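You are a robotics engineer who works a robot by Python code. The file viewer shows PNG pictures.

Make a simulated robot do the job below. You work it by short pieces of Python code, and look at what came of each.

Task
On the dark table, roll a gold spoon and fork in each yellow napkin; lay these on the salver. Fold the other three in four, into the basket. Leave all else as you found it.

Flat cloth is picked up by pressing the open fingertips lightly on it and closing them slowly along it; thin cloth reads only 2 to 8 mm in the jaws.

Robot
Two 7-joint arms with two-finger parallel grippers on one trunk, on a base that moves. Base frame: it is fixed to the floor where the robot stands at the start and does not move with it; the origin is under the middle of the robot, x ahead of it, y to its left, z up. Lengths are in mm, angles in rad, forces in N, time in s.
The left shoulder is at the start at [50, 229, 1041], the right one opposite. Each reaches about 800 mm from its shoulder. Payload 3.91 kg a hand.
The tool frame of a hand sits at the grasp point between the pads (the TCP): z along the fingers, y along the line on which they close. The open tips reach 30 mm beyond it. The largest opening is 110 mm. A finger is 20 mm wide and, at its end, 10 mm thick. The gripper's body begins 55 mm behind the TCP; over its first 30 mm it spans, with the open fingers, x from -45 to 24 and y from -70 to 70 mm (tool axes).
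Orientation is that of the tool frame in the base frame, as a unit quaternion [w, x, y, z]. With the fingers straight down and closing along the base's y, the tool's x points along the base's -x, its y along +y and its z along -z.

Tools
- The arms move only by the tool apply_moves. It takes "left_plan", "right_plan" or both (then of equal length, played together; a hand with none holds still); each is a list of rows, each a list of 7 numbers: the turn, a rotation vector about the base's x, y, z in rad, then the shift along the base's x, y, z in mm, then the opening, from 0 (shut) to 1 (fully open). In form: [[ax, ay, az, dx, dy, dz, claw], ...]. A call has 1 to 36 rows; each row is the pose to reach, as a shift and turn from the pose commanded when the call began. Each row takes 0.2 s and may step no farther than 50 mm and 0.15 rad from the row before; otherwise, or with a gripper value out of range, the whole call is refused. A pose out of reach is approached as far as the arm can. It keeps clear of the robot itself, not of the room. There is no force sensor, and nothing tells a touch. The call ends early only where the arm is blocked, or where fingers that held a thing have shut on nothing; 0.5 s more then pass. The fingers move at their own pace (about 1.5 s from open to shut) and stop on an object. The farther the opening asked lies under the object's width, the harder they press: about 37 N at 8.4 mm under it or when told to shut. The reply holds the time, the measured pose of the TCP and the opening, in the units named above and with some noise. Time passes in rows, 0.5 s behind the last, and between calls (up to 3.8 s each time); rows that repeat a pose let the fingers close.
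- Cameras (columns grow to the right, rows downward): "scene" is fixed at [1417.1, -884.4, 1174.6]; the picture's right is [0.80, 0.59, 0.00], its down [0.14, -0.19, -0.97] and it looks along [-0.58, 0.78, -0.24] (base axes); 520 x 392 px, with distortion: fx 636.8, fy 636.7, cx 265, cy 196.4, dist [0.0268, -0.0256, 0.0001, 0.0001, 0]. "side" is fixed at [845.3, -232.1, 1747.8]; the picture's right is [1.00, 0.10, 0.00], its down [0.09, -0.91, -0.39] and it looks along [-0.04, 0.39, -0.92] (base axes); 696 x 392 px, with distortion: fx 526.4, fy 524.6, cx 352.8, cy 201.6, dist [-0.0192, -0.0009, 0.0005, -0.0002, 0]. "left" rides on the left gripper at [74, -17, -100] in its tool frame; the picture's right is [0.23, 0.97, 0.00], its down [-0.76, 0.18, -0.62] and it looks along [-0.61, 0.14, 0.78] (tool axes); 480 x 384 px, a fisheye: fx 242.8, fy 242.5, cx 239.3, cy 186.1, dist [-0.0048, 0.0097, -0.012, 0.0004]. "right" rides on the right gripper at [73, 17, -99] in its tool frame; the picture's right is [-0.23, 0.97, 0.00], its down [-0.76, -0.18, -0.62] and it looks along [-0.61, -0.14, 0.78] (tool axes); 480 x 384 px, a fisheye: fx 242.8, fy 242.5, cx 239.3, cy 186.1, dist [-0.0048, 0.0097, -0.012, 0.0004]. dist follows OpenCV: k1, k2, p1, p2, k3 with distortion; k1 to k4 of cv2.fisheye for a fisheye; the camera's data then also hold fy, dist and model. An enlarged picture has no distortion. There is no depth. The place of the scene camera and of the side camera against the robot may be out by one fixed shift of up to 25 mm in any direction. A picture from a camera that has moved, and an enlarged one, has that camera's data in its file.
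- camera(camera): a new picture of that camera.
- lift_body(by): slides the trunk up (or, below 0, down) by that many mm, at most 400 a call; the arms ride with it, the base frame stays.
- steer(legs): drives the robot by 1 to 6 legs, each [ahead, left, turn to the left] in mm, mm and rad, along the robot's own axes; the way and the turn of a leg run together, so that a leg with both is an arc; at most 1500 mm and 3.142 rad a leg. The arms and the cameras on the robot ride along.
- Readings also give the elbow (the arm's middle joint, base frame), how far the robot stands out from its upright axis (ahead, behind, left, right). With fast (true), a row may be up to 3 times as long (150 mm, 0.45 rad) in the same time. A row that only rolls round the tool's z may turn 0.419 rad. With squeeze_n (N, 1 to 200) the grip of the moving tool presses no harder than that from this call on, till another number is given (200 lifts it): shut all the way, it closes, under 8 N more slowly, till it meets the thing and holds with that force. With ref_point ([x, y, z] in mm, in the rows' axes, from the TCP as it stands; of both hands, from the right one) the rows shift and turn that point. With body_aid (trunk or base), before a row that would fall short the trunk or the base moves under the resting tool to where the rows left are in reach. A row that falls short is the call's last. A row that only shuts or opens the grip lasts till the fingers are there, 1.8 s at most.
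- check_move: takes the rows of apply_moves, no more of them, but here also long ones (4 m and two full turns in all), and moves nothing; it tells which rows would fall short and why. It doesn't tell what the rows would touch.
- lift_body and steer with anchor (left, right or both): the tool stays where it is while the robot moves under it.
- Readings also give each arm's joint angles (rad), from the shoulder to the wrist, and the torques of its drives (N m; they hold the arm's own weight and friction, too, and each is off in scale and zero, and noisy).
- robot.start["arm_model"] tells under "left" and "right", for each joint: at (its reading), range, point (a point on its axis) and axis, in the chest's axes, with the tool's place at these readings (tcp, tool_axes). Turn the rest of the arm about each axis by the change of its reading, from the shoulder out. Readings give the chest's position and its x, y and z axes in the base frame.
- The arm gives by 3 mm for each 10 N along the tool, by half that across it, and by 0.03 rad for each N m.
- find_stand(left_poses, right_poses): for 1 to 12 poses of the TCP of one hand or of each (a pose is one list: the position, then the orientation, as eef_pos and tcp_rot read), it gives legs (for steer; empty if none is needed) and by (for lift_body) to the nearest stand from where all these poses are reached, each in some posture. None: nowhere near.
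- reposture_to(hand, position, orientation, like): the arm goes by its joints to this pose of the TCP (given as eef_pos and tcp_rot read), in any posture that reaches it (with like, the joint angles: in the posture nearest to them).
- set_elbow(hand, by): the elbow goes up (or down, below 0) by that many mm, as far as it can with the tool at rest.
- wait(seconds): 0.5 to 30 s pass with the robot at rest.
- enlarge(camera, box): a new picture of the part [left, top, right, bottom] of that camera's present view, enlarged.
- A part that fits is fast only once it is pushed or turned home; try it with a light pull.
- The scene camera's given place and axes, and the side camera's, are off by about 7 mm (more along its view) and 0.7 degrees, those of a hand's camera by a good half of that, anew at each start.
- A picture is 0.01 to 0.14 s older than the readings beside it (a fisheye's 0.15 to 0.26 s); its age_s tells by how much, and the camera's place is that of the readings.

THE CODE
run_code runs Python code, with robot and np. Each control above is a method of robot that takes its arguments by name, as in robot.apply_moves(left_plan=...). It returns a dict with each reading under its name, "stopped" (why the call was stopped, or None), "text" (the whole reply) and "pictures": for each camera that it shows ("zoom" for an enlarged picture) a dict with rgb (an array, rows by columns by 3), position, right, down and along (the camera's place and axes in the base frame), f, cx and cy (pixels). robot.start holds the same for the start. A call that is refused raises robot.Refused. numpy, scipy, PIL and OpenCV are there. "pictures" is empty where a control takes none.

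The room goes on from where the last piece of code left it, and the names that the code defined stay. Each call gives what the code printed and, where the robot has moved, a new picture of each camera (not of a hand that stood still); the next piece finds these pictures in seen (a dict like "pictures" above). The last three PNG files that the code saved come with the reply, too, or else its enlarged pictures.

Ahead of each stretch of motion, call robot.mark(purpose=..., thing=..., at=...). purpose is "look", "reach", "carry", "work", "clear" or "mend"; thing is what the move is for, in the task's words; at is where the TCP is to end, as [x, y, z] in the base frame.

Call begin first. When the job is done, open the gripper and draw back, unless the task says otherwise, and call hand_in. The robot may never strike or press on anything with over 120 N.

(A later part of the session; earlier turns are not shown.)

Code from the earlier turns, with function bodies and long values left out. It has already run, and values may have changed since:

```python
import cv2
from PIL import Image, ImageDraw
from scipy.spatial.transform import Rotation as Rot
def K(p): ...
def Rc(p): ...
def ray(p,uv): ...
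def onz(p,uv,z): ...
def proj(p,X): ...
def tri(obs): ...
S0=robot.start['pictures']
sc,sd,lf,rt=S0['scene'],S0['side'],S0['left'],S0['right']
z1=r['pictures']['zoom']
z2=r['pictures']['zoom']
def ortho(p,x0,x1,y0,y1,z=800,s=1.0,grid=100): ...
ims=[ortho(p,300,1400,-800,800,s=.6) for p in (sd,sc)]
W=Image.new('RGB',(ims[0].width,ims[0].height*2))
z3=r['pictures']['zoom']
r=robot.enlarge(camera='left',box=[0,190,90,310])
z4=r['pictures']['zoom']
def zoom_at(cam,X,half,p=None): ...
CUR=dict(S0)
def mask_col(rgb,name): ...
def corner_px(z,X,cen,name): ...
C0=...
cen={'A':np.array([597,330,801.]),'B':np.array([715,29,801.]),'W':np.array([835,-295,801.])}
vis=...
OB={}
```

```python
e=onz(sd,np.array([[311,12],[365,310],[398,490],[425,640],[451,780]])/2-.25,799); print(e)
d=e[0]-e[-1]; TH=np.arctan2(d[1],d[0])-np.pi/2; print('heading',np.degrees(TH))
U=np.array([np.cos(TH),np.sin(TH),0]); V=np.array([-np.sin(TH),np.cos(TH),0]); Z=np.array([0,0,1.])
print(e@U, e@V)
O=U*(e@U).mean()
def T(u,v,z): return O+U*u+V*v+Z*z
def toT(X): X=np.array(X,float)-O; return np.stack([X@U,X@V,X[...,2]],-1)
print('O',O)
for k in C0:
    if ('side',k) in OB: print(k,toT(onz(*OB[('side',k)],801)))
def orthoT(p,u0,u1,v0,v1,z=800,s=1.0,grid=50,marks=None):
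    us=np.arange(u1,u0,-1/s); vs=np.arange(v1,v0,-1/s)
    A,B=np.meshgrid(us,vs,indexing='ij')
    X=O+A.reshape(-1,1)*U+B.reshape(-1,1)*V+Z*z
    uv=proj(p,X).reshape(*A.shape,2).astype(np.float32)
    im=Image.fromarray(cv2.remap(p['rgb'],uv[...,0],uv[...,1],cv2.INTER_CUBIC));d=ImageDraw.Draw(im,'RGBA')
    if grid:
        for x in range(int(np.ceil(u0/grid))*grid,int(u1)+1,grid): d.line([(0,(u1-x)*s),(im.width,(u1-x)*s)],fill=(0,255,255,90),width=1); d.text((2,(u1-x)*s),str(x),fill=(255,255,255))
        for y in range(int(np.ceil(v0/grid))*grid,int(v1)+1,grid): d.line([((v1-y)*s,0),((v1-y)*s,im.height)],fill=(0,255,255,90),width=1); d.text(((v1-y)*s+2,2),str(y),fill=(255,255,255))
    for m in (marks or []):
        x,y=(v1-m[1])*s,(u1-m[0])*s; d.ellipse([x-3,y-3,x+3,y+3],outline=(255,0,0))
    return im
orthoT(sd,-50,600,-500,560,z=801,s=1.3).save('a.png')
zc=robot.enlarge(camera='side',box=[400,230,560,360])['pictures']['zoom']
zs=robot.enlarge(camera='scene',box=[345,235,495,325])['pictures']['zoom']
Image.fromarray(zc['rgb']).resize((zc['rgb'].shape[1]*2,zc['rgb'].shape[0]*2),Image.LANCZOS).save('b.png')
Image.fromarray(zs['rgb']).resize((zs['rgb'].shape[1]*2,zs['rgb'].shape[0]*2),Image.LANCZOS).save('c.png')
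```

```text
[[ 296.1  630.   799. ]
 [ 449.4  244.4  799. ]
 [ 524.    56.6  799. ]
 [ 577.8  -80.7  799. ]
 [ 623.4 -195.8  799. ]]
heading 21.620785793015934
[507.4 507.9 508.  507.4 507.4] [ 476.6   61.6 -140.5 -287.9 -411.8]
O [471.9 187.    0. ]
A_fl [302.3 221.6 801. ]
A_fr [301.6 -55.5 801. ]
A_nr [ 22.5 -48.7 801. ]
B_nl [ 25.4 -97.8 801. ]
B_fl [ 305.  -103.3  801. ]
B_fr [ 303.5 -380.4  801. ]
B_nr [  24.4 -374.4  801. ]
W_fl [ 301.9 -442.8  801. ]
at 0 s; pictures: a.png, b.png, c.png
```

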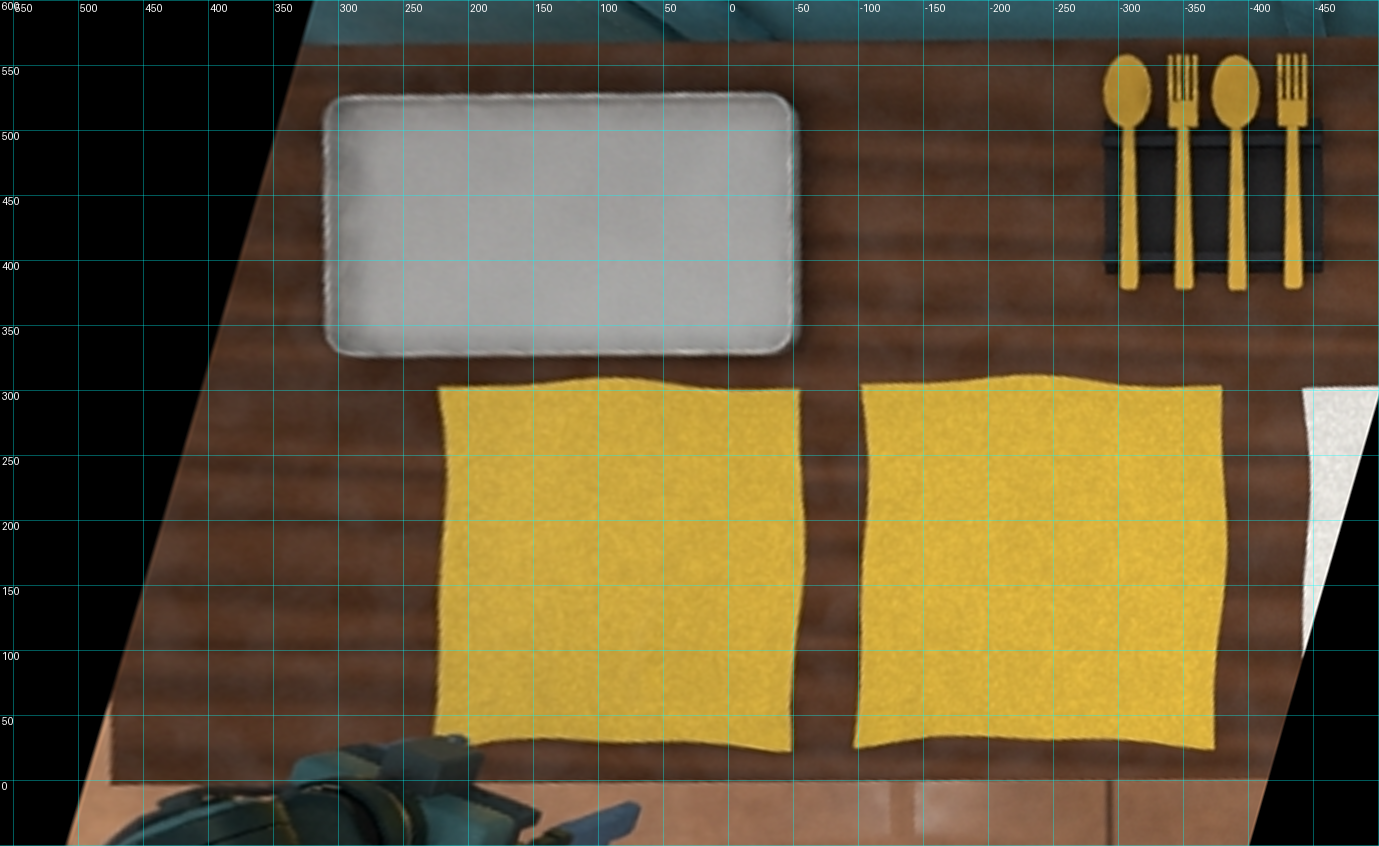

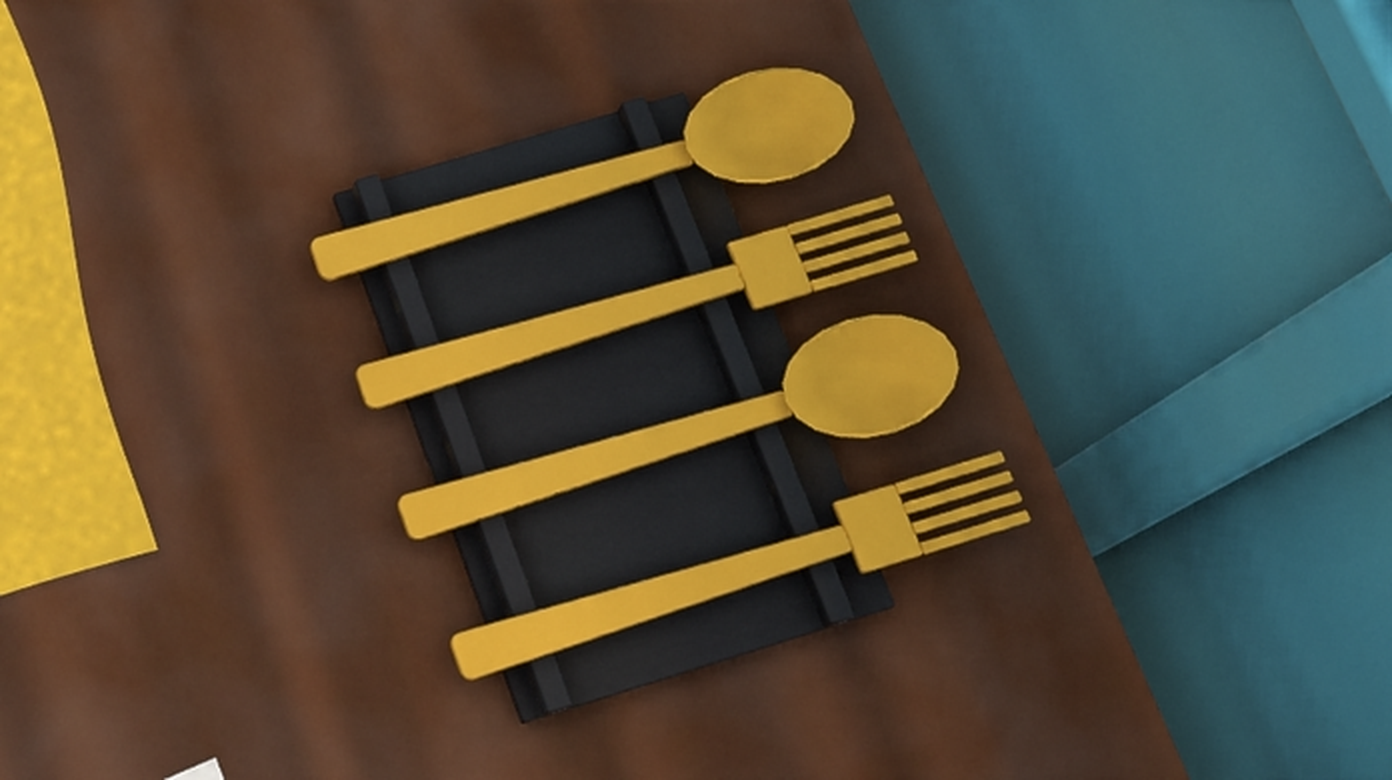

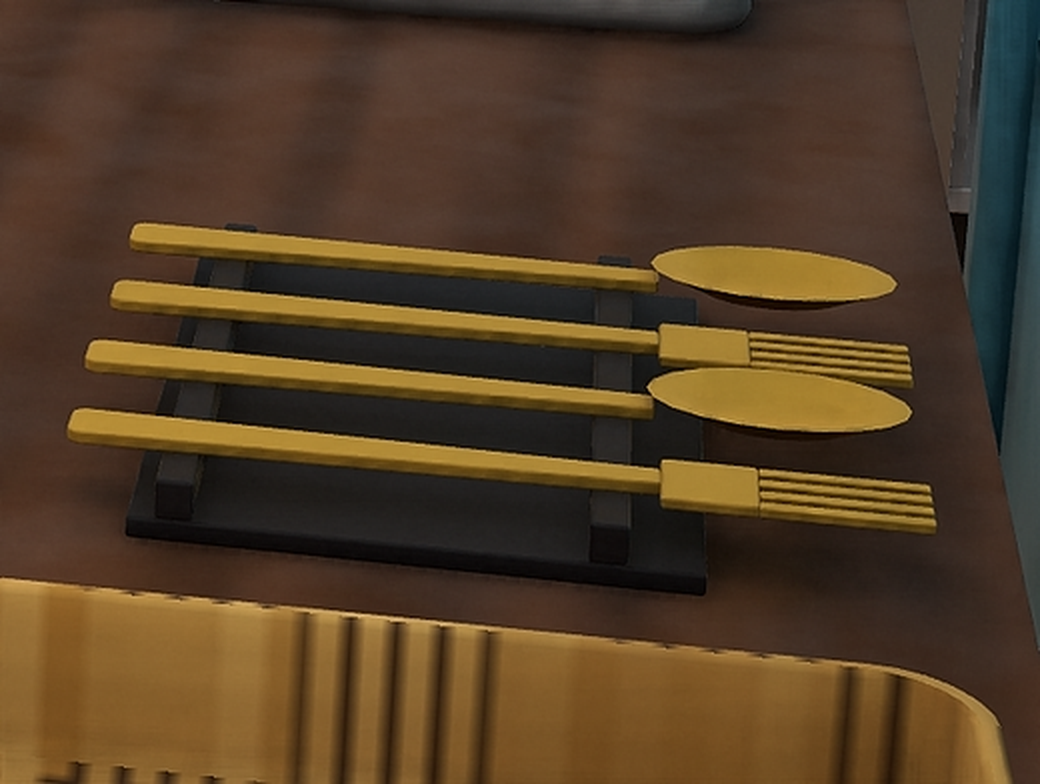

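```python
h=lambda p:(np.array(p)+.5)/2-.5
for n,a,b in [('base nr top',(522,722),(127,518)),('fork2 end',(461,659),(74,419)),('spoon1 end',(319,260),(137,231)),('fork2 neck',(848,538),(660,477)),('rail',(556,706),(175,484)),('spoon1 tip',(854,112),(896,285))]:
    X,e=tri([(zc,h(a)),(zs,h(b))]); print(n,toT(X),e)
for z in (400,450,500,550,600):
    print(z,onz(sd,(135,250),z),onz(sd,(109,358),z))
z=robot.enlarge(camera='scene',box=[0,130,200,392])['pictures']['zoom']
z2=robot.enlarge(camera='side',box=[0,170,260,392])['pictures']['zoom']
print(z['rgb'].shape)
```

```text
base nr top [ 395.3 -457.2  801.1] [3.9 3.9]
fork2 end [ 381.3 -436.5  814.2] [3.6 3.6]
spoon1 end [ 380.8 -311.6  814.9] [4.2 4.2]
fork2 neck [ 504.2 -435.5  813. ] [3.9 3.9]
rail [ 404.8 -456.3  809.4] [4.1 4.1]
spoon1 tip [ 556.6 -314.   817.6] [4.6 4.6]
400 [220.7 146.8 400. ] [ 228.1 -135.5  400. ]
450 [243.9 132.8 450. ] [ 251.  -139.1  450. ]
500 [267.1 118.7 500. ] [ 273.9 -142.7  500. ]
550 [290.3 104.7 550. ] [ 296.8 -146.3  550. ]
600 [313.4  90.6 600. ] [ 319.7 -149.9  600. ]
(392, 520, 3)
at 0 s; pictures: 039_zoom.png, 040_zoom.png
```

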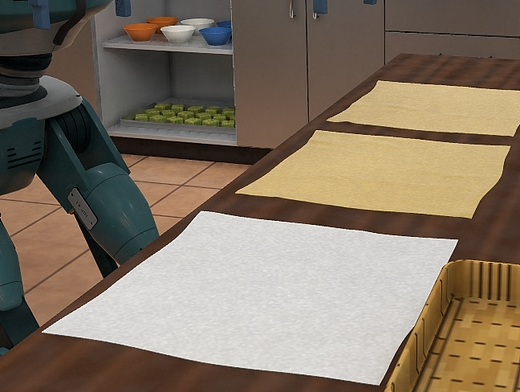

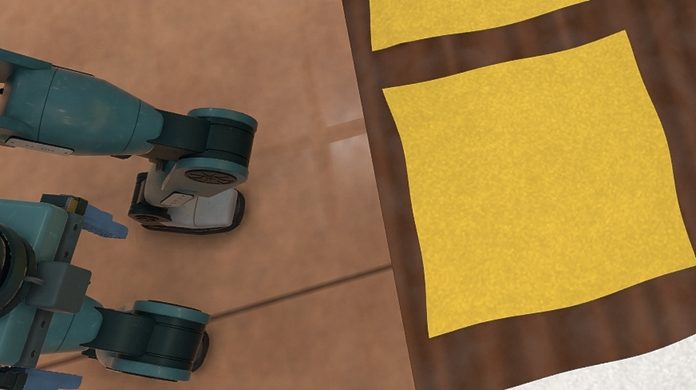

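```python
from scipy.optimize import least_squares
from scipy.spatial.transform import Slerp
AM=robot.start['arm_model']
def fk(h,q):
    m=AM[h]; R=np.eye(3); t=np.zeros(3); pts=[]
    for i in range(7):
        a=np.array(m['axis'][i]); a=a/np.linalg.norm(a); p=np.array(m['point'][i]); pts.append(R@p+t)
        r=Rot.from_rotvec(a*(q[i]-m['at'][i])).as_matrix(); t=R@(p-r@p)+t; R=R@r
    return R@np.array(m['tcp'])+t, R@np.array(m['tool_axes']).T, pts
def ik(h,P,Rm,stand,q0):
    ub,vb,zb=stand[:3]; yaw=stand[3] if len(stand)>3 else 0
    C=T(ub,vb,zb); Rb=Rot.from_euler('z',TH+yaw).as_matrix()
    p=Rb.T@(P-C); r=Rb.T@Rm; rg=np.array(AM[h]['range'])
    def f(q):
        a,b,_=fk(h,q); return np.r_[a-p,200*Rot.from_matrix(b@r.T).as_rotvec(),0.5*(q-q0)]
    s=least_squares(f,np.clip(q0,rg[:,0]+.06,rg[:,1]-.06),bounds=(rg[:,0]+.05,rg[:,1]-.05))
    return s.x,np.linalg.norm(s.fun[:6])
def ori(yaw=0,pitch=0,roll=0):
    """yaw 0: fingers down, closing along v, camera toward robot. Then pitch (deg) leans the fingers toward +u, roll toward +v (table axes)."""
    R0=Rot.from_matrix(np.array([[-1,0,0],[0,1,0],[0,0,-1.]]))
    return Rot.from_euler('z',TH)*Rot.from_euler('x',roll,degrees=True)*Rot.from_euler('y',-pitch,degrees=True)*Rot.from_euler('z',yaw,degrees=True)*R0
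def q2R(q): return Rot.from_quat([q[1],q[2],q[3],q[0]])
def R2q(R): q=R.as_quat(); return [float(q[3]),float(q[0]),float(q[1]),float(q[2])]
print(ori(0,20).as_matrix()[:,2]@U, ori(0,0,20).as_matrix()[:,2]@V)
np.set_printoptions(precision=2)
st=(-220,-110,1041)
qr=np.array(robot.start['right_joint angles']); ql=np.array(robot.start['left_joint angles'])
q0=qr.copy(); q0[6]=0
for n,P,R in [('spoon1',T(450,-311,832),ori(180,20)),('fork2',T(450,-436,832),ori(180,20)),('fork2 up',T(450,-436,880),ori(180,20)),('A',T(215,86,825),ori(-90,0,20)),('B',T(215,-239,825),ori(-90,0,20)),('A fr',T(295,-20,825),ori(180,0,0)),('A nr',T(35,-20,825),ori(180,0,0)),('B fr',T(295,-340,825),ori(180,0,0)),('salver',T(460,70,835),ori(-90,10,20))]:
    print(n,*ik('right',P,R.as_matrix(),st,q0))
for n,P,R in [('A fl',T(295,190,825),ori(0,0,0)),('B fl',T(295,-135,825),ori(0,0,0)),('B nl',T(35,-135,825),ori(0,0,0)),('salver',T(460,130,835),ori(90,15,0))]:
    print(n,*ik('left',P,R.as_matrix(),st,ql))
```

```text
0.3420201433256687 0.3420201433256687
spoon1 [ 1.64  0.42 -1.84  0.98 -1.58  1.11  0.6 ] 0.0019592781441054754
fork2 [ 1.63  0.61 -1.83  0.92 -1.51  1.09  0.32] 0.0019426214545065238
fork2 up [ 1.71  0.62 -1.82  0.93 -1.49  1.18  0.31] 0.001988667824933705
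A [ 1.58 -0.17 -1.71  1.19 -1.43  1.1  -0.24] 0.002321483396865983
B [ 1.6   0.83 -1.72  1.9  -1.41  1.14 -0.56] 0.0014927813555582173
A fr [ 1.66 -0.17 -1.85  0.92 -1.32  1.39  1.05] 0.003025443724834351
A nr [ 1.77 -0.09 -1.79  1.93 -1.46  1.29  1.98] 0.004333773670831489
B fr [ 1.72  0.74 -1.87  1.54 -1.45  1.38  0.78] 0.0015038538077413524
salver [ 1.49 -0.35 -1.57  0.33 -1.47  0.96 -0.89] 63.037168880630425
A fl [ 1.74  0.87 -1.91  1.51  1.7  -1.37  0.61] 0.0005703472875930526
B fl [ 1.67  0.06 -1.83  1.17  1.77 -1.38  1.08] 0.0013984410653760547
B nl [ 1.72  0.13 -1.77  2.14  1.6  -1.34  2.  ] 0.0032323167452899962
salver [ 1.65  0.38 -1.89  0.76  1.73 -1.18  1.95] 0.0022889938445909952
at 0 s; pictures: none, as the robot has not moved
```

```python
LAST=robot.start
CMD={}
def sync(r,hands=('left','right')):
    for h in hands:
        CMD[h]=[np.array(r[h+'_eef_pos'],float),q2R(r[h+'_tcp_rot']),CMD[h][2] if h in CMD else 110.]
sync(LAST)
def report(r):
    global LAST; LAST=r
    s=f"t={r['time']} stopped={r['stopped']}"
    for h in('left','right'):
        P=np.array(r[h+'_eef_pos']); s+=f"\n {h}: T={toT(P).round(1)} err={(toT(P)-toT(CMD[h][0])).round(1)} rerr={np.linalg.norm((q2R(r[h+'_tcp_rot'])*CMD[h][1].inv()).as_rotvec()):.3f} w={r[h+'_grip_width']} q={np.array(r[h+'_joint angles']).round(2)}"
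    print(s)
def stand():
    x,y,a=LAST['robot x, y, heading']; return toT([x,y,0])[:2],np.degrees(a-TH)
def drive(u,v,yaw=0,**kw):
    global LAST
    x,y,a=LAST['robot x, y, heading']; tgt=T(u,v,0); d=tgt[:2]-[x,y]; th=TH+np.radians(yaw)-a
    db=np.array([[np.cos(a),np.sin(a)],[-np.sin(a),np.cos(a)]])@d
    J=np.eye(2) if abs(th)<1e-4 else np.array([[np.sin(th),-(1-np.cos(th))],[1-np.cos(th),np.sin(th)]])/th
    l=np.linalg.solve(J,db)
    r=robot.steer(legs=[[float(l[0]),float(l[1]),float(th)]],**kw); sync(r); report(r); print('stand',stand()); return r
robot.mark(purpose='reach',thing='gold spoon',at=[float(x) for x in T(150,-260,1015)])
r=drive(-220,-110)
print(r['text'])
```

```text
t=2.3 stopped=None
 left: T=[264.8 131.3 991.5] err=[0. 0. 0.] rerr=0.000 w=110.1 q=[ 2.02  0.8  -1.77  1.58  1.88 -1.69  0.78]
 right: T=[ 164.8 -271.4 1014.8] err=[0. 0. 0.] rerr=0.000 w=110.1 q=[ 2.06  0.75 -1.61  1.92 -1.14  1.72 -1.94]
stand (array([-223.37, -104.38]), np.float64(-0.30675581414930947))
time: 2.3
left_eef_pos: [669.7, 406.7, 991.5]
left_tcp_rot: [0.004, -0.187, 0.982, 0.0]
left_grip_width: 110.1
left_joint angles: [2.025, 0.799, -1.773, 1.585, 1.881, -1.686, 0.775]
left_joint torques: [11.07, 0.44, 4.16, -1.01, 0.03, 0.23, -0.05]
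left_elbow: [386.9, 504.0, 1139.0]
right_eef_pos: [725.1, -4.6, 1014.8]
right_tcp_rot: [0.001, -0.186, 0.983, -0.003]
right_grip_width: 110.1
right_joint angles: [2.056, 0.754, -1.611, 1.925, -1.141, 1.724, -1.944]
right_joint torques: [13.36, -1.43, 6.52, -2.09, 0.01, -0.02, -0.04]
right_elbow: [706.0, -299.0, 1152.2]
trunk travel left (down, up): [-261.0, 242.0]
robot x, y, heading: [302.7, 7.7, 0.372]
stands out: [530.0, 300.0, 500.0, 480.0]
chest position: [305.9, 2.4, 1041.4]
chest axes: [[0.9311, 0.3649, -0.0002], [-0.3649, 0.9311, 0.0001], [0.0002, 0.0, 1.0]]
at 2 s; pictures: scene, right, left, side
```

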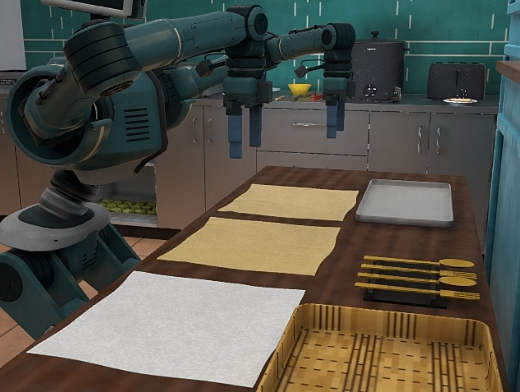

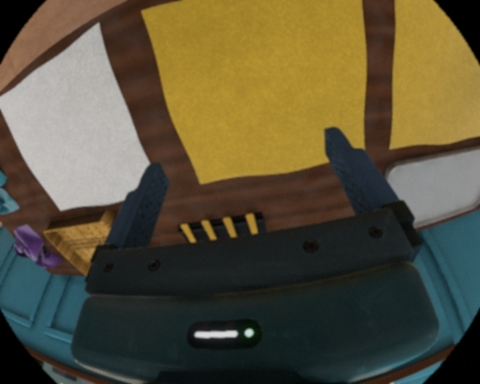

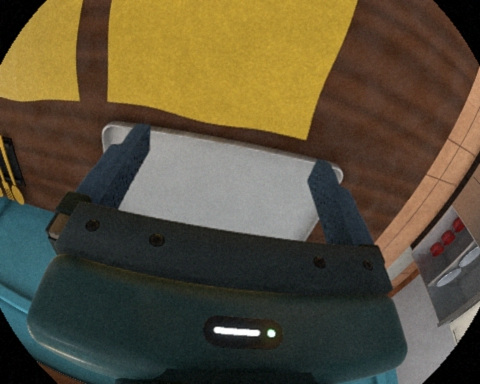

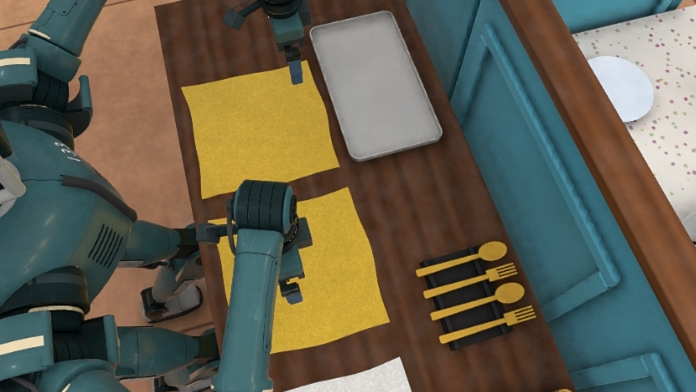

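```python
CUR.update(seen)
print(seen.keys())
OB2={}
C0.update({'W_nr':[752,-480,797],'W_fr':[1030,-380,797]})
vis={'left':['A_fl','A_fr','B_fl'],'right':['A_fr','B_fl','B_fr','B_nr','W_nl','W_fl','W_fr','W_nr'],'side':['A_nl']}
for cam,ks in vis.items():
    for k in ks:
        X=np.array(C0[k],float); X[2]=797
        z=zoom_at(cam,X,35 if cam in('side','scene') else 22)
        c=corner_px(z,X,cen[k[0]]-[0,0,4],'white' if k[0]=='W' else 'yellow')
        if c is not None: OB2[(cam,k)]=(z,c); print(cam,k,c,toT(onz(z,c,795)), toT(onz(*OB[('side',k)],801)) if ('side',k) in OB else None)
for k in ['A_fr','B_fl']: print(k,toT(tri([OB2[('left',k)],OB2[('right',k)]])[0]))
def tool_pt(h,p,r=None):
    r=r or LAST; return np.array(r[h+'_eef_pos'])+q2R(r[h+'_tcp_rot']).apply(p)
def show_tips(cam,h,fn,half=35):
    z=zoom_at(cam,tool_pt(h,[0,0,15]),half); im=Image.fromarray(z['rgb']).resize((z['rgb'].shape[1]*2,z['rgb'].shape[0]*2),Image.LANCZOS); d=ImageDraw.Draw(im)
    w=LAST[h+'_grip_width']/2
    for s in(1,-1):
        P=[tool_pt(h,[a,s*b,30]) for a,b in[(-10,w),(10,w),(10,w+10),(-10,w+10),(-10,w)]]
        d.line([tuple(x) for x in (proj(z,P)+.5)*2],fill=(255,0,0))
    im.save(fn); return z
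zt1=show_tips('scene','right','a.png'); zt2=show_tips('scene','left','b.png'); zt3=show_tips('side','left','c.png',50)
```

```text
dict_keys(['scene', 'right', 'left', 'side'])
left A_fl [310. 341.] [321.96 241.06 795.  ] [302.31 221.61 801.  ]
left A_fr [356. 356.] [319.69 -43.3  795.  ] [301.56 -55.5  801.  ]
left B_fl [343. 335.] [322.93 -92.27 795.  ] [ 305.   -103.34  801.  ]
right A_fr [247. 302.] [320.24 -46.57 795.  ] [301.56 -55.5  801.  ]
right B_fl [249. 260.] [313.57 -96.03 795.  ] [ 305.   -103.34  801.  ]
right B_fr [279. 287.] [ 321.68 -376.69  795.  ] [ 303.53 -380.35  801.  ]
right B_nr [305. 245.] [  36.7  -369.38  795.  ] [  24.44 -374.4   801.  ]
right W_nl [301. 316.] [  24.08 -433.06  795.  ] None
right W_fr [283. 245.] [ 317.93 -736.7   795.  ] None
right W_nr [ 63. 257.] [  21.4  -729.25  795.  ] None
side A_nl [321. 197.] [ 22.57 231.31 795.  ] None
A_fr [321.42 -44.94 792.41]
B_fl [321.06 -93.52 790.47]
at 2 s; pictures: a.png, b.png, c.png
```

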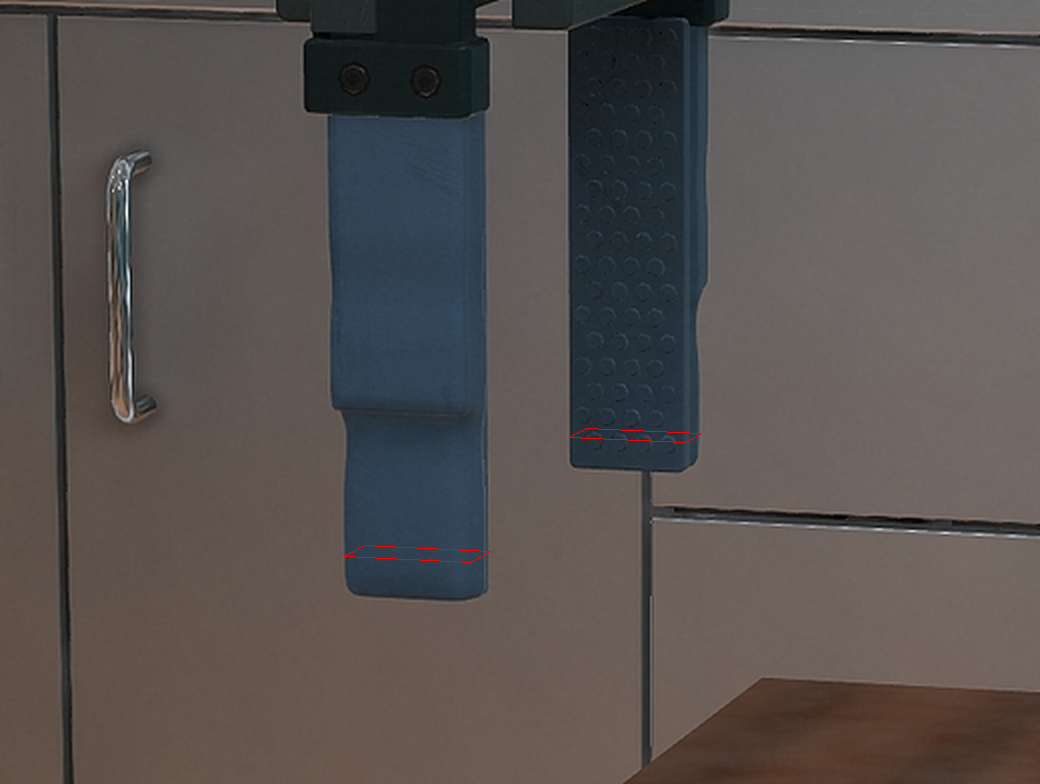

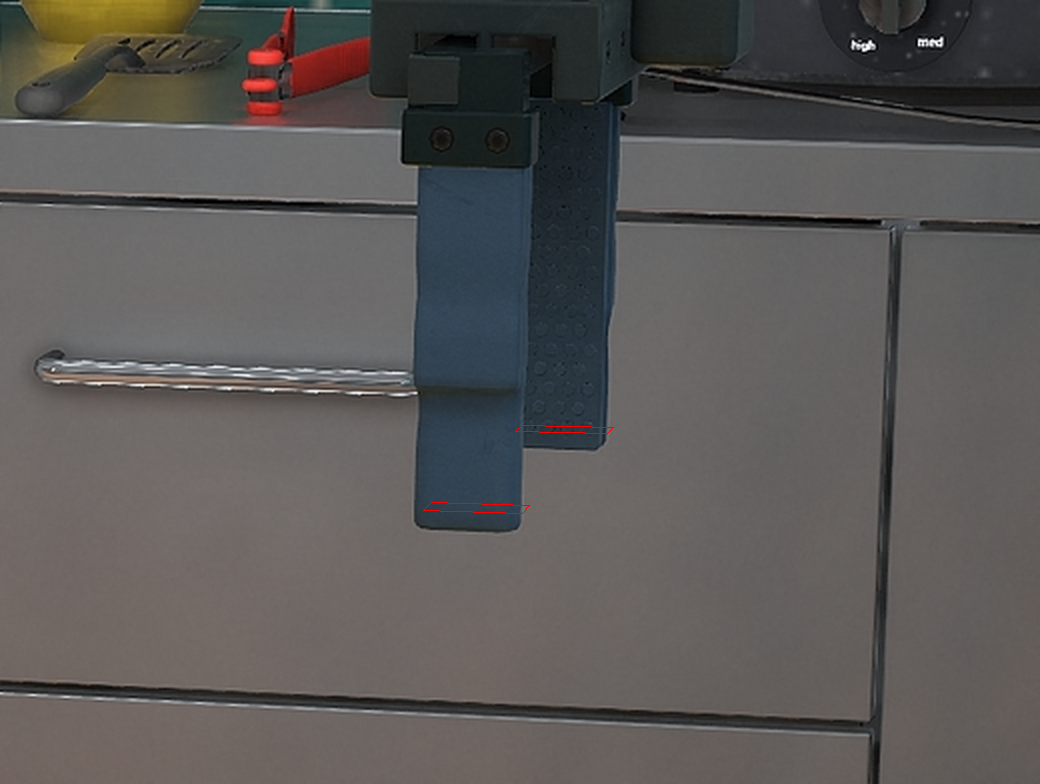

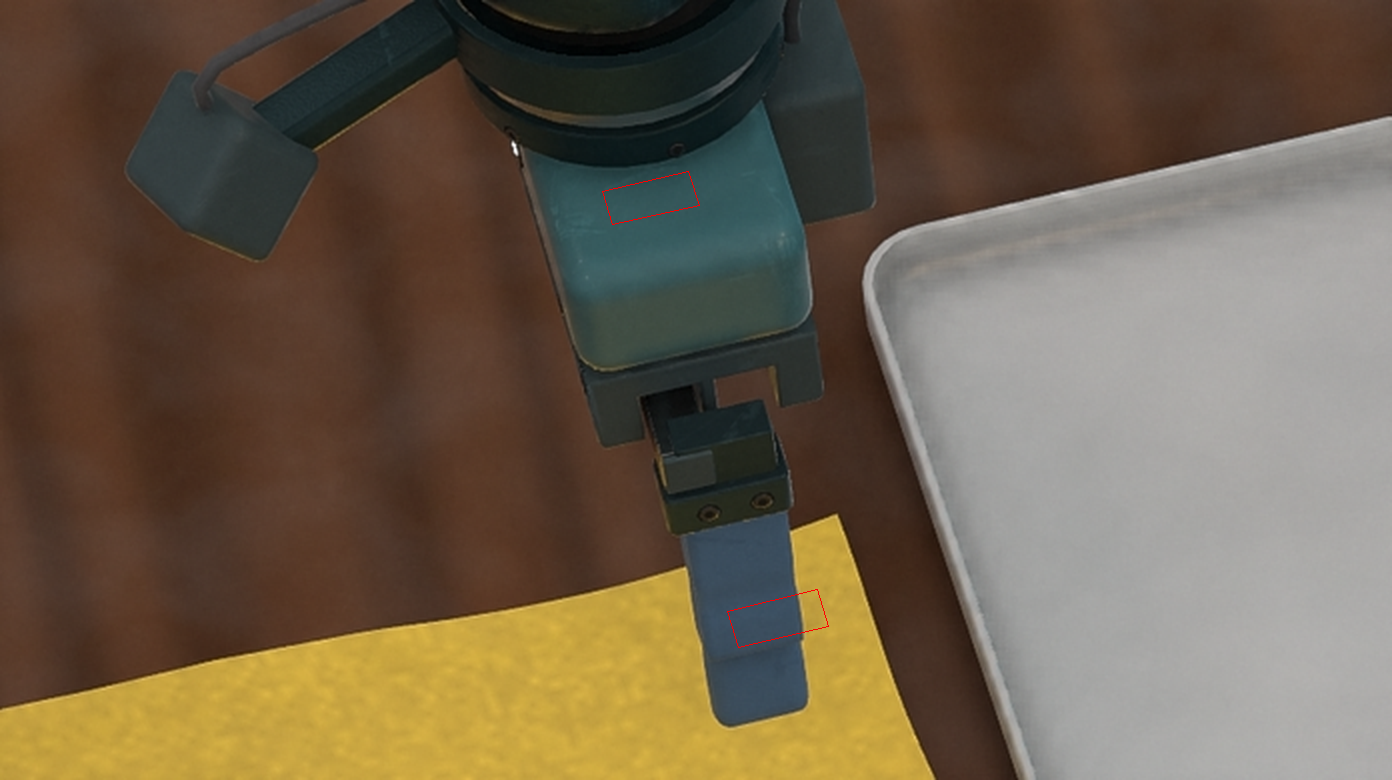

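```python
ZF={}
ims=[]
for hnd in('left','right'):
    row=[]
    for s in(-1,1):
        z=zoom_at(hnd,tool_pt(hnd,[0,s*58,22]),28); ZF[(hnd,s)]=z
        im=Image.fromarray(z['rgb']).resize((600,600),Image.LANCZOS); d=ImageDraw.Draw(im); k=600/z['rgb'].shape[0]
        w=55
        P=[tool_pt(hnd,[a,s*b,c]) for a,b,c in[(-10,w,0),(-10,w,30),(10,w,30),(10,w,0),(10,w,30),(10,w+10,30),(10,w+10,0)]]
        d.line([tuple(x) for x in (proj(z,P)+.5)*k],fill=(255,0,0)); row.append(np.array(im)); print(hnd,s,z['rgb'].shape,((proj(z,P)+.5)*k).round().tolist())
    ims.append(np.hstack(row))
Image.fromarray(np.vstack(ims)).save('a.png')
```

```text
left -1 (480, 480, 3) [[266.0, 643.0], [413.0, 400.0], [411.0, 140.0], [248.0, 355.0], [411.0, 140.0], [255.0, 106.0], [56.0, 317.0]]
left 1 (480, 480, 3) [[275.0, 639.0], [157.0, 351.0], [281.0, 121.0], [432.0, 393.0], [281.0, 121.0], [416.0, 149.0], [590.0, 424.0]]
right -1 (480, 480, 3) [[333.0, 635.0], [454.0, 344.0], [328.0, 112.0], [172.0, 387.0], [328.0, 112.0], [192.0, 141.0], [13.0, 418.0]]
right 1 (480, 480, 3) [[351.0, 655.0], [200.0, 408.0], [202.0, 143.0], [371.0, 361.0], [202.0, 143.0], [361.0, 109.0], [567.0, 323.0]]
at 2 s; pictures: a.png
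```

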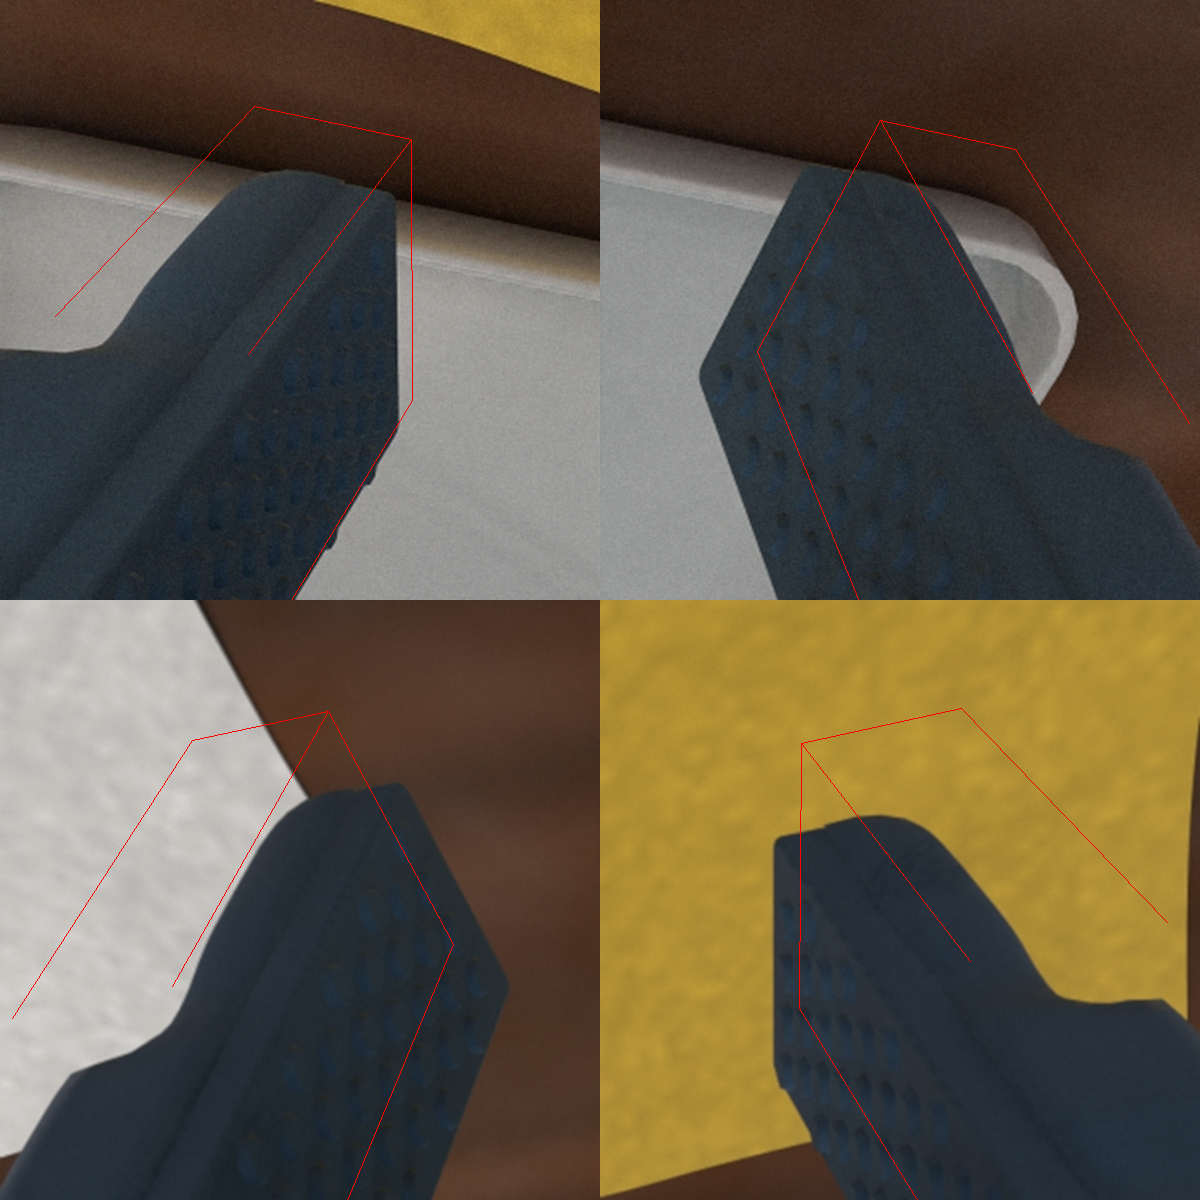

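```python
def fixcam(p,cam,x=None):
    """return picture dict with corrected pose; corrections are in the camera's own axes"""
    x=COR[cam] if x is None else x
    R=Rc(p).T; u_,_,vt=np.linalg.svd(R); R=u_@vt
    q=dict(p); q['position']=np.array(p['position'])+R@x[:3]; R2=R@Rot.from_rotvec(x[3:6]).as_matrix()
    q['right'],q['down'],q['along']=R2[:,0],R2[:,1],R2[:,2]; return q
R1=LAST
names=sorted({k for _,k in list(OB)+list(OB2)})
cams=['left','right','side','scene']
fing=[('left',-1,10,(395,188)),('left',-1,-10,(399,430)),('left',1,10,(205,160)),('left',1,-10,(98,376)),('right',-1,10,(402,180)),('right',-1,-10,(509,388)),('right',1,10,(175,236)),('right',1,-10,(174,470))]
ext=[('scene',zt1,'right',[10,-65,30],(346,595)),('scene',zt1,'right',[-10,-65,30],(474,600)),('scene',zt1,'right',[10,55,30],(570,467)),('scene',zt1,'right',[-10,55,30],(686,472)),
('scene',zt2,'left',[10,-65,30],(415,529)),('scene',zt2,'left',[-10,-65,30],(516,532)),('scene',zt2,'left',[-10,55,30],(601,450)),('side',zt3,'left',[10,-64,29],(718,729)),('side',zt3,'left',[-10,-64,29],(808,709))]
def res(x,show=False):
    c={n:x[6*i:6*i+6]*[1,1,1,.001,.001,.001] for i,n in enumerate(cams)}; zc_=x[24]; hw=x[25]; dw=x[26]
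    P={n:np.r_[x[27+2*i:29+2*i],zc_] for i,n in enumerate(names)}; r=[]
    def rr(p,cam,X,uv,sig):
        q=fixcam(p,cam,c[cam]); v=ray(q,uv)[0]; d=X-q['position']; e=d-v*(d@v)
        if show: print(cam,toT(X).round(0),e.round(1))
        return list(e/sig)
    for D in(OB,OB2):
        for (cam,k),(z,uv) in D.items():
            if (cam,k)==('right','W_nr'): continue
            r+=rr(z,cam,P[k],uv,1.5 if cam in('left','right') else 1.0)
    for hn,s,a,uv in fing: r+=rr(ZF[(hn,s)],hn,tool_pt(hn,[np.sign(a)*hw,s*(55+dw),30],R1),np.array(uv)*.8-.5,0.4)
    for cam,z,hn,p,uv in ext: r+=rr(z,cam,tool_pt(hn,p,R1),np.array(uv)/2-.5,2.5)
    for i,n in enumerate(cams): r+=list(x[6*i:6*i+6]/(np.array([3,3,3,5,5,5]) if i<2 else np.array([12,12,14,9,9,9])))
    r+=[(hw-9.5)/1,dw/1.]
    r+=list((x[27+2*names.index('W_nr'):29+2*names.index('W_nr')]-C0['W_nr'][:2])/50)
    return np.array(r)
x0=np.r_[np.zeros(24),795,9.5,0,np.concatenate([C0[n][:2] for n in names])]
s=least_squares(res,x0,loss='soft_l1'); res(s.x,True)
COR={n:s.x[6*i:6*i+6]*[1,1,1,.001,.001,.001] for i,n in enumerate(cams)}
print(s.x[:24].reshape(4,6),s.x[24:27]); print('sd z',np.sqrt(np.linalg.inv(s.jac.T@s.jac)[24,24]))
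for i,n in enumerate(names): print(n,toT(np.r_[s.x[27+2*i:29+2*i],s.x[24]]))
```

```text
left [ 28. 247. 802.] [ 0.5 -0.2 -0.1]
left [ 27. -35. 802.] [-0.1  0.2 -0.1]
left [ 29. -85. 802.] [ 0.1 -1.   0.4]
left [  28. -367.  802.] [-0.6 -0.2 -0.3]
left [  15. -431.  802.] [ 0.  -0.1  0.2]
right [ 27. -35. 802.] [-0.8 -0.  -0.5]
right [ 29. -85. 802.] [-0.2  0.1 -0.1]
right [  28. -367.  802.] [ 0.1 -0.1  0.1]
right [  15. -431.  802.] [ 0.1 -0.4  0.2]
right [311. -43. 802.] [ 0.2 -0.3  0. ]
side [313. 241. 802.] [-0.  -0.1 -0.1]
side [311. -43. 802.] [ 0.1 -0.1 -0.1]
side [ 27. -35. 802.] [ 0.5  0.2 -0.1]
side [ 29. -85. 802.] [-0.1  0.   0. ]
side [314. -91. 802.] [-0.6 -0.3 -0.1]
side [ 312. -374.  802.] [ 0.3 -0.1  0. ]
side [  28. -367.  802.] [ 0.2 -0.1 -0.1]
side [ 310. -438.  802.] [-0.2 -0.1 -0. ]
scene [ 28. 247. 802.] [-0.2 -0.   0.5]
scene [313. 241. 802.] [ 0.4  0.  -0.7]
scene [311. -43. 802.] [0.2 0.2 0.2]
scene [ 27. -35. 802.] [-0.1 -0.3 -0.7]
scene [ 29. -85. 802.] [0.2 0.3 0.5]
scene [314. -91. 802.] [ 0.1  0.  -0.1]
scene [ 312. -374.  802.] [-0.2 -0.1  0.1]
scene [  28. -367.  802.] [ 0.1  0.  -0.2]
scene [  15. -431.  802.] [0.1 0.1 0.1]
scene [ 310. -438.  802.] [0.2 0.1 0. ]
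left [313. 241. 802.] [-0.8  0.2 -0.1]
left [311. -43. 802.] [-0.  -0.5  0.1]
left [314. -91. 802.] [-0.5 -0.6 -0.1]
right [311. -43. 802.] [-0.8  0.7  0.2]
right [314. -91. 802.] [5.7 2.2 4.2]
right [ 312. -374.  802.] [-0.3  0.3 -0.3]
right [  28. -367.  802.] [-0.2  0.4 -0.1]
right [  15. -431.  802.] [-0.4  0.2 -0.1]
right [ 308. -732.  802.] [0. 0. 0.]
side [ 28. 247. 802.] [0.  0.1 0.1]
left [255.  75. 962.] [0.1 0.2 0.1]
left [275.  75. 962.] [0. 0. 0.]
left [255. 187. 961.] [-0.1  0.1  0. ]
left [275. 187. 961.] [-0.  -0.1 -0.1]
right [ 155. -328.  985.] [ 0.1 -0.1  0.1]
right [ 174. -328.  985.] [0.1 0.1 0. ]
right [ 155. -216.  984.] [-0.1 -0.1 -0.1]
right [ 175. -216.  984.] [-0.1 -0.1 -0.1]
scene [ 155. -337.  985.] [-0.7 -0.4  0.9]
scene [ 175. -337.  985.] [-0.9 -0.6  0.6]
scene [ 155. -217.  984.] [-0.8 -0.5  0.3]
scene [ 175. -217.  984.] [-0.9 -0.6  0.2]
scene [255.  66. 962.] [-0.2 -0.1 -0.1]
scene [275.  66. 962.] [-0.6 -0.4 -0.1]
scene [275. 186. 961.] [-0.7 -0.4 -0. ]
side [255.  67. 963.] [-0.4  1.6  1.2]
side [275.  67. 963.] [-0.6  1.9  1.5]
[[  4.21  -0.29  -7.67   6.8   -6.07  -0.89]
 [ -2.54  -3.2  -11.77  -1.12   5.33   1.59]
 [  3.97  -9.04 -16.75   3.56   1.72   2.95]
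 [ -0.01  -9.68  -7.16  -4.67   1.04  -2.03]] [802.17   9.83   0.9 ]
sd z 1.0595720587592574
A_fl [312.86 240.92 802.17]
A_fr [311.09 -42.65 802.17]
A_nl [ 28.39 246.97 802.17]
A_nr [ 26.91 -34.81 802.17]
B_fl [313.69 -91.49 802.17]
B_fr [ 312.09 -374.38  802.17]
B_nl [ 29.02 -84.84 802.17]
B_nr [  27.6  -367.42  802.17]
W_fl [ 309.71 -437.89  802.17]
W_fr [ 308.26 -732.26  802.17]
W_nl [  14.9  -430.94  802.17]
W_nr [  14.62 -723.31  802.17]
at 2 s; pictures: none, as the robot has not moved
```

```python
def res2(x,show=False):
    global fing
    keep=fing; fing=[]; r=list(res(x[:-1])); fing=keep
    c={n:x[6*i:6*i+6]*[1,1,1,.001,.001,.001] for i,n in enumerate(cams)}
    return np.array(r)
s2=least_squares(res2,np.r_[x0,0],loss='soft_l1')
print(s2.x[:24].reshape(4,6),s2.x[24:27],np.sum(s2.fun**2),np.sum(s.fun**2))
for i,n in enumerate(names): print(n,toT(np.r_[s2.x[27+2*i:29+2*i],s2.x[24]]))
COR1=dict(COR); COR2={n:s2.x[6*i:6*i+6]*[1,1,1,.001,.001,.001] for i,n in enumerate(cams)}
hh=lambda p:(np.array(p)+.5)/2-.5
for C in (COR1,COR2):
  for n,a,b in [('base nr top',(522,722),(127,518)),('spoon1 end',(319,260),(137,231)),('spoon1 neck',(688,153),(655,273)),('fork1 end',(366,387),(118,289)),('fork1 neck',(740,277),(658,335)),('spoon2 end',(408,518),(92,349)),('spoon2 neck',(786,402),(652,400)),('fork2 end',(461,659),(74,419)),('fork2 neck',(848,538),(660,475))]:
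    X,e=tri([(fixcam(zc,'side',C['side']),hh(a)),(fixcam(zs,'scene',C['scene']),hh(b))]); print(n,toT(X),e)
```

```text
[[  2.27  -1.68  -7.88   2.1   -3.1    1.11]
 [  0.61  -2.42 -11.85   0.91   2.15   1.83]
 [  3.09 -11.3  -13.79   2.06   1.9    3.11]
 [  0.09 -10.66  -3.24  -5.02   1.05  -1.75]] [802.72   9.5   -0.  ] 59.29682053896847 69.3269881228082
A_fl [312.49 240.03 802.72]
A_fr [310.66 -42.34 802.72]
A_nl [ 28.79 246.11 802.72]
A_nr [ 27.2  -34.56 802.72]
B_fl [313.23 -90.94 802.72]
B_fr [ 311.63 -372.74  802.72]
B_nl [ 29.27 -84.36 802.72]
B_nr [  27.68 -365.65  802.72]
W_fl [ 309.18 -436.21  802.72]
W_fr [ 307.9  -730.83  802.72]
W_nl [  14.85 -428.82  802.72]
W_nr [  14.62 -723.31  802.72]
base nr top [ 400.73 -453.81  805.51] [0.37 0.37]
spoon1 end [ 386.4  -305.75  818.58] [0.24 0.24]
spoon1 neck [ 509.66 -305.87  819.43] [0.3 0.3]
fork1 end [ 386.78 -347.8   818.55] [0.07 0.07]
fork1 neck [ 510.29 -347.9   819.2 ] [0.34 0.34]
spoon2 end [ 385.54 -389.17  818.67] [0.09 0.09]
spoon2 neck [ 509.04 -388.36  818.65] [0.3 0.3]
fork2 end [ 386.65 -432.78  818.64] [0.03 0.03]
fork2 neck [ 510.85 -432.06  818.68] [0.14 0.14]
base nr top [ 399.98 -452.11  806.05] [0.39 0.39]
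spoon1 end [ 385.69 -304.45  819.05] [0.27 0.27]
spoon1 neck [ 508.63 -304.59  819.87] [0.36 0.36]
fork1 end [ 386.07 -346.37  819.03] [0.04 0.04]
fork1 neck [ 509.26 -346.5   819.65] [0.39 0.39]
spoon2 end [ 384.83 -387.62  819.15] [0.07 0.07]
spoon2 neck [ 508.01 -386.84  819.11] [0.35 0.35]
fork2 end [ 385.93 -431.11  819.13] [0.04 0.04]
fork2 neck [ 509.82 -430.41  819.15] [0.18 0.18]
at 2 s; pictures: none, as the robot has not moved
```

```python
from scipy.interpolate import PchipInterpolator
COR=COR1
def W(u,v,z,R,w):
    """waypoint by the middle of the fingertips, table coordinates"""
    return [T(u,v,z)-R.apply([0,0,30.]),R,float(w)]
def tip(h,meas=False):
    if meas: return toT(tool_pt(h,[0,0,30.]))
    return toT(CMD[h][0]+CMD[h][1].apply([0,0,30.]))
def plan(L=None,R=None,step=40.,rstep=0.13,steps=None,hold=0):
    H={h:[CMD[h]]+w for h,w in(('left',L),('right',R)) if w}
    m=len(next(iter(H.values())))-1
    dur=np.zeros(m)
    for h,w in H.items():
        for i in range(m):
            st=steps[i] if steps else step
            a,b=w[i],w[i+1]
            ta=a[0]+a[1].apply([0,0,30.]); tb=b[0]+b[1].apply([0,0,30.])
            dur[i]=max(dur[i],np.linalg.norm(b[0]-a[0])/st,np.linalg.norm(tb-ta)/st,(b[1]*a[1].inv()).magnitude()/rstep,abs(b[2]-a[2])/(14 if not steps else min(14,st)),0.3)
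    t=np.r_[0,np.cumsum(dur)]; n=int(np.ceil(t[-1]))
    while True:
        ts=np.linspace(0,t[-1],n+1); out={}; ok=True
        for h,w in H.items():
            tp=PchipInterpolator(t,np.array([x[0]+x[1].apply([0,0,30.]) for x in w]))(ts)
            Rs=Slerp(t,Rot.concatenate([x[1] for x in w]))(np.clip(ts,0,t[-1])); ws=np.interp(ts,t,[x[2] for x in w])
            P=tp-Rs.apply([0,0,30.])
            if np.linalg.norm(np.diff(P,axis=0),axis=1).max()>49 or (Rs[1:]*Rs[:-1].inv()).magnitude().max()>0.148: ok=False
            out[h]=[[P[i],Rs[i],ws[i]] for i in range(1,n+1)]+[[P[-1],Rs[-1],ws[-1]]]*hold
        if ok: return out
        n+=1
def rows(h,ps,c=None):
    c=c or CMD[h]
    return [[float(x) for x in np.r_[(p[1]*c[1].inv()).as_rotvec(),p[0]-c[0],np.clip(p[2]/110.,0,1)]] for p in ps]
def play(out,quiet=False,**kw):
    global LAST
    n=len(next(iter(out.values()))); k=int(np.ceil(n/36)); b=np.linspace(0,n,k+1).round().astype(int)
    for i in range(k):
        a={h+'_plan':rows(h,ps[b[i]:b[i+1]]) for h,ps in out.items()}
        r=robot.apply_moves(**a,**kw); LAST=r
        for h,ps in out.items(): CMD[h]=list(ps[b[i+1]-1])
        if r['stopped']:
            print('STOPPED',r['stopped']); report(r); sync(r,list(out)); raise RuntimeError('stopped')
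    if not quiet: report(r)
    return r
def go(L=None,R=None,step=40.,rstep=0.13,steps=None,hold=0,quiet=False,**kw):
    return play(plan(L,R,step,rstep,steps,hold),quiet,**kw)
def chk(L=None,R=None,**kw):
    out=plan(L,R,**kw); n=len(next(iter(out.values()))); idx=np.unique(np.linspace(0,n-1,min(n,36)).round().astype(int))
    r=robot.check_move(**{h+'_plan':rows(h,[ps[i] for i in idx]) for h,ps in out.items()}); print(n,'rows:',r['text'][:600]); return r
def mark(p,thing,w): robot.mark(purpose=p,thing=thing,at=[float(x) for x in w[0]])
def pic(cam): return fixcam(robot.camera(camera=cam)['pictures'][cam],cam)
def zoom(cam,X,half):
    p=pic(cam); uv=proj(p,X)[0]; H,Wd=p['rgb'].shape[:2]
    b=[int(max(0,uv[0]-half)),int(max(0,uv[1]-half)),int(min(Wd,uv[0]+half)),int(min(H,uv[1]+half))]
    return fixcam(robot.enlarge(camera=cam,box=b)['pictures']['zoom'],cam)
wp=[W(330,-295,930,ori(-100,8),70),W(452,-306,845,ori(180,15),34)]
chk(R=wp)
```

```text
25 rows: every row is in reach
at 2 s; pictures: scene, side
```

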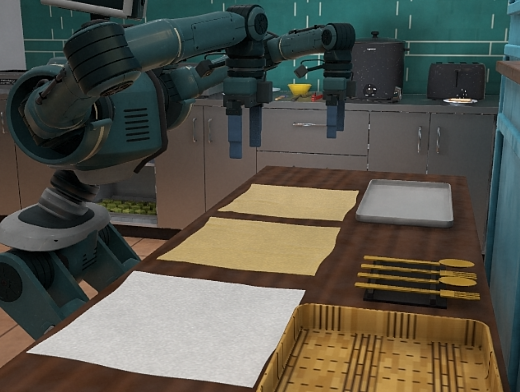

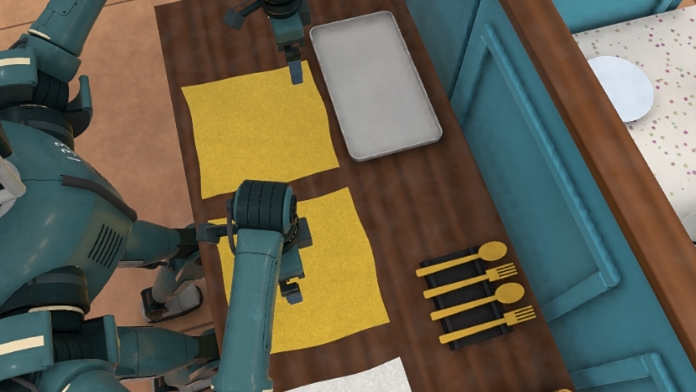

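```python
mark('reach','gold spoon',wp[-1])
r=go(R=wp,L=[W(215,240,962,ori(0),75),W(170,330,960,ori(0),50)])
def overlay(cam,h,fn,half=35,X=None,extra=None):
    z=zoom(cam,tool_pt(h,[0,0,30]) if X is None else X,half); im=Image.fromarray(z['rgb']).resize((z['rgb'].shape[1]*2,z['rgb'].shape[0]*2),Image.LANCZOS); d=ImageDraw.Draw(im)
    w=LAST[h+'_grip_width']/2
    for s in(1,-1):
        P=[tool_pt(h,[a,s*b,30]) for a,b in[(-10,w),(10,w),(10,w+10),(-10,w+10),(-10,w)]]
        d.line([tuple(x) for x in (proj(z,P)+.5)*2],fill=(255,0,0))
    for P in (extra or []): d.line([tuple(x) for x in (proj(z,P)+.5)*2],fill=(0,255,0))
    im.save(fn); return z
ex=[[T(386,v,818.7),T(510,v,818.7)] for v in(-305.8,-347.8)]
overlay('scene','right','a.png',50,extra=ex); overlay('right','right','b.png',80,extra=ex)
```

```text
t=7.9 stopped=None
 left: T=[170.1 329.9 990.5] err=[ 0.1 -0.1  0.5] rerr=0.007 w=50.1 q=[ 2.12  1.37 -1.76  1.73  1.74 -1.9   0.38]
 right: T=[ 444.4 -305.6  874.1] err=[0.1 0.4 0.1] rerr=0.005 w=33.9 q=[ 1.74  0.34 -1.92  0.87 -1.39  1.23  0.52]
at 8 s; pictures: scene, right, left, side, a.png, b.png
```

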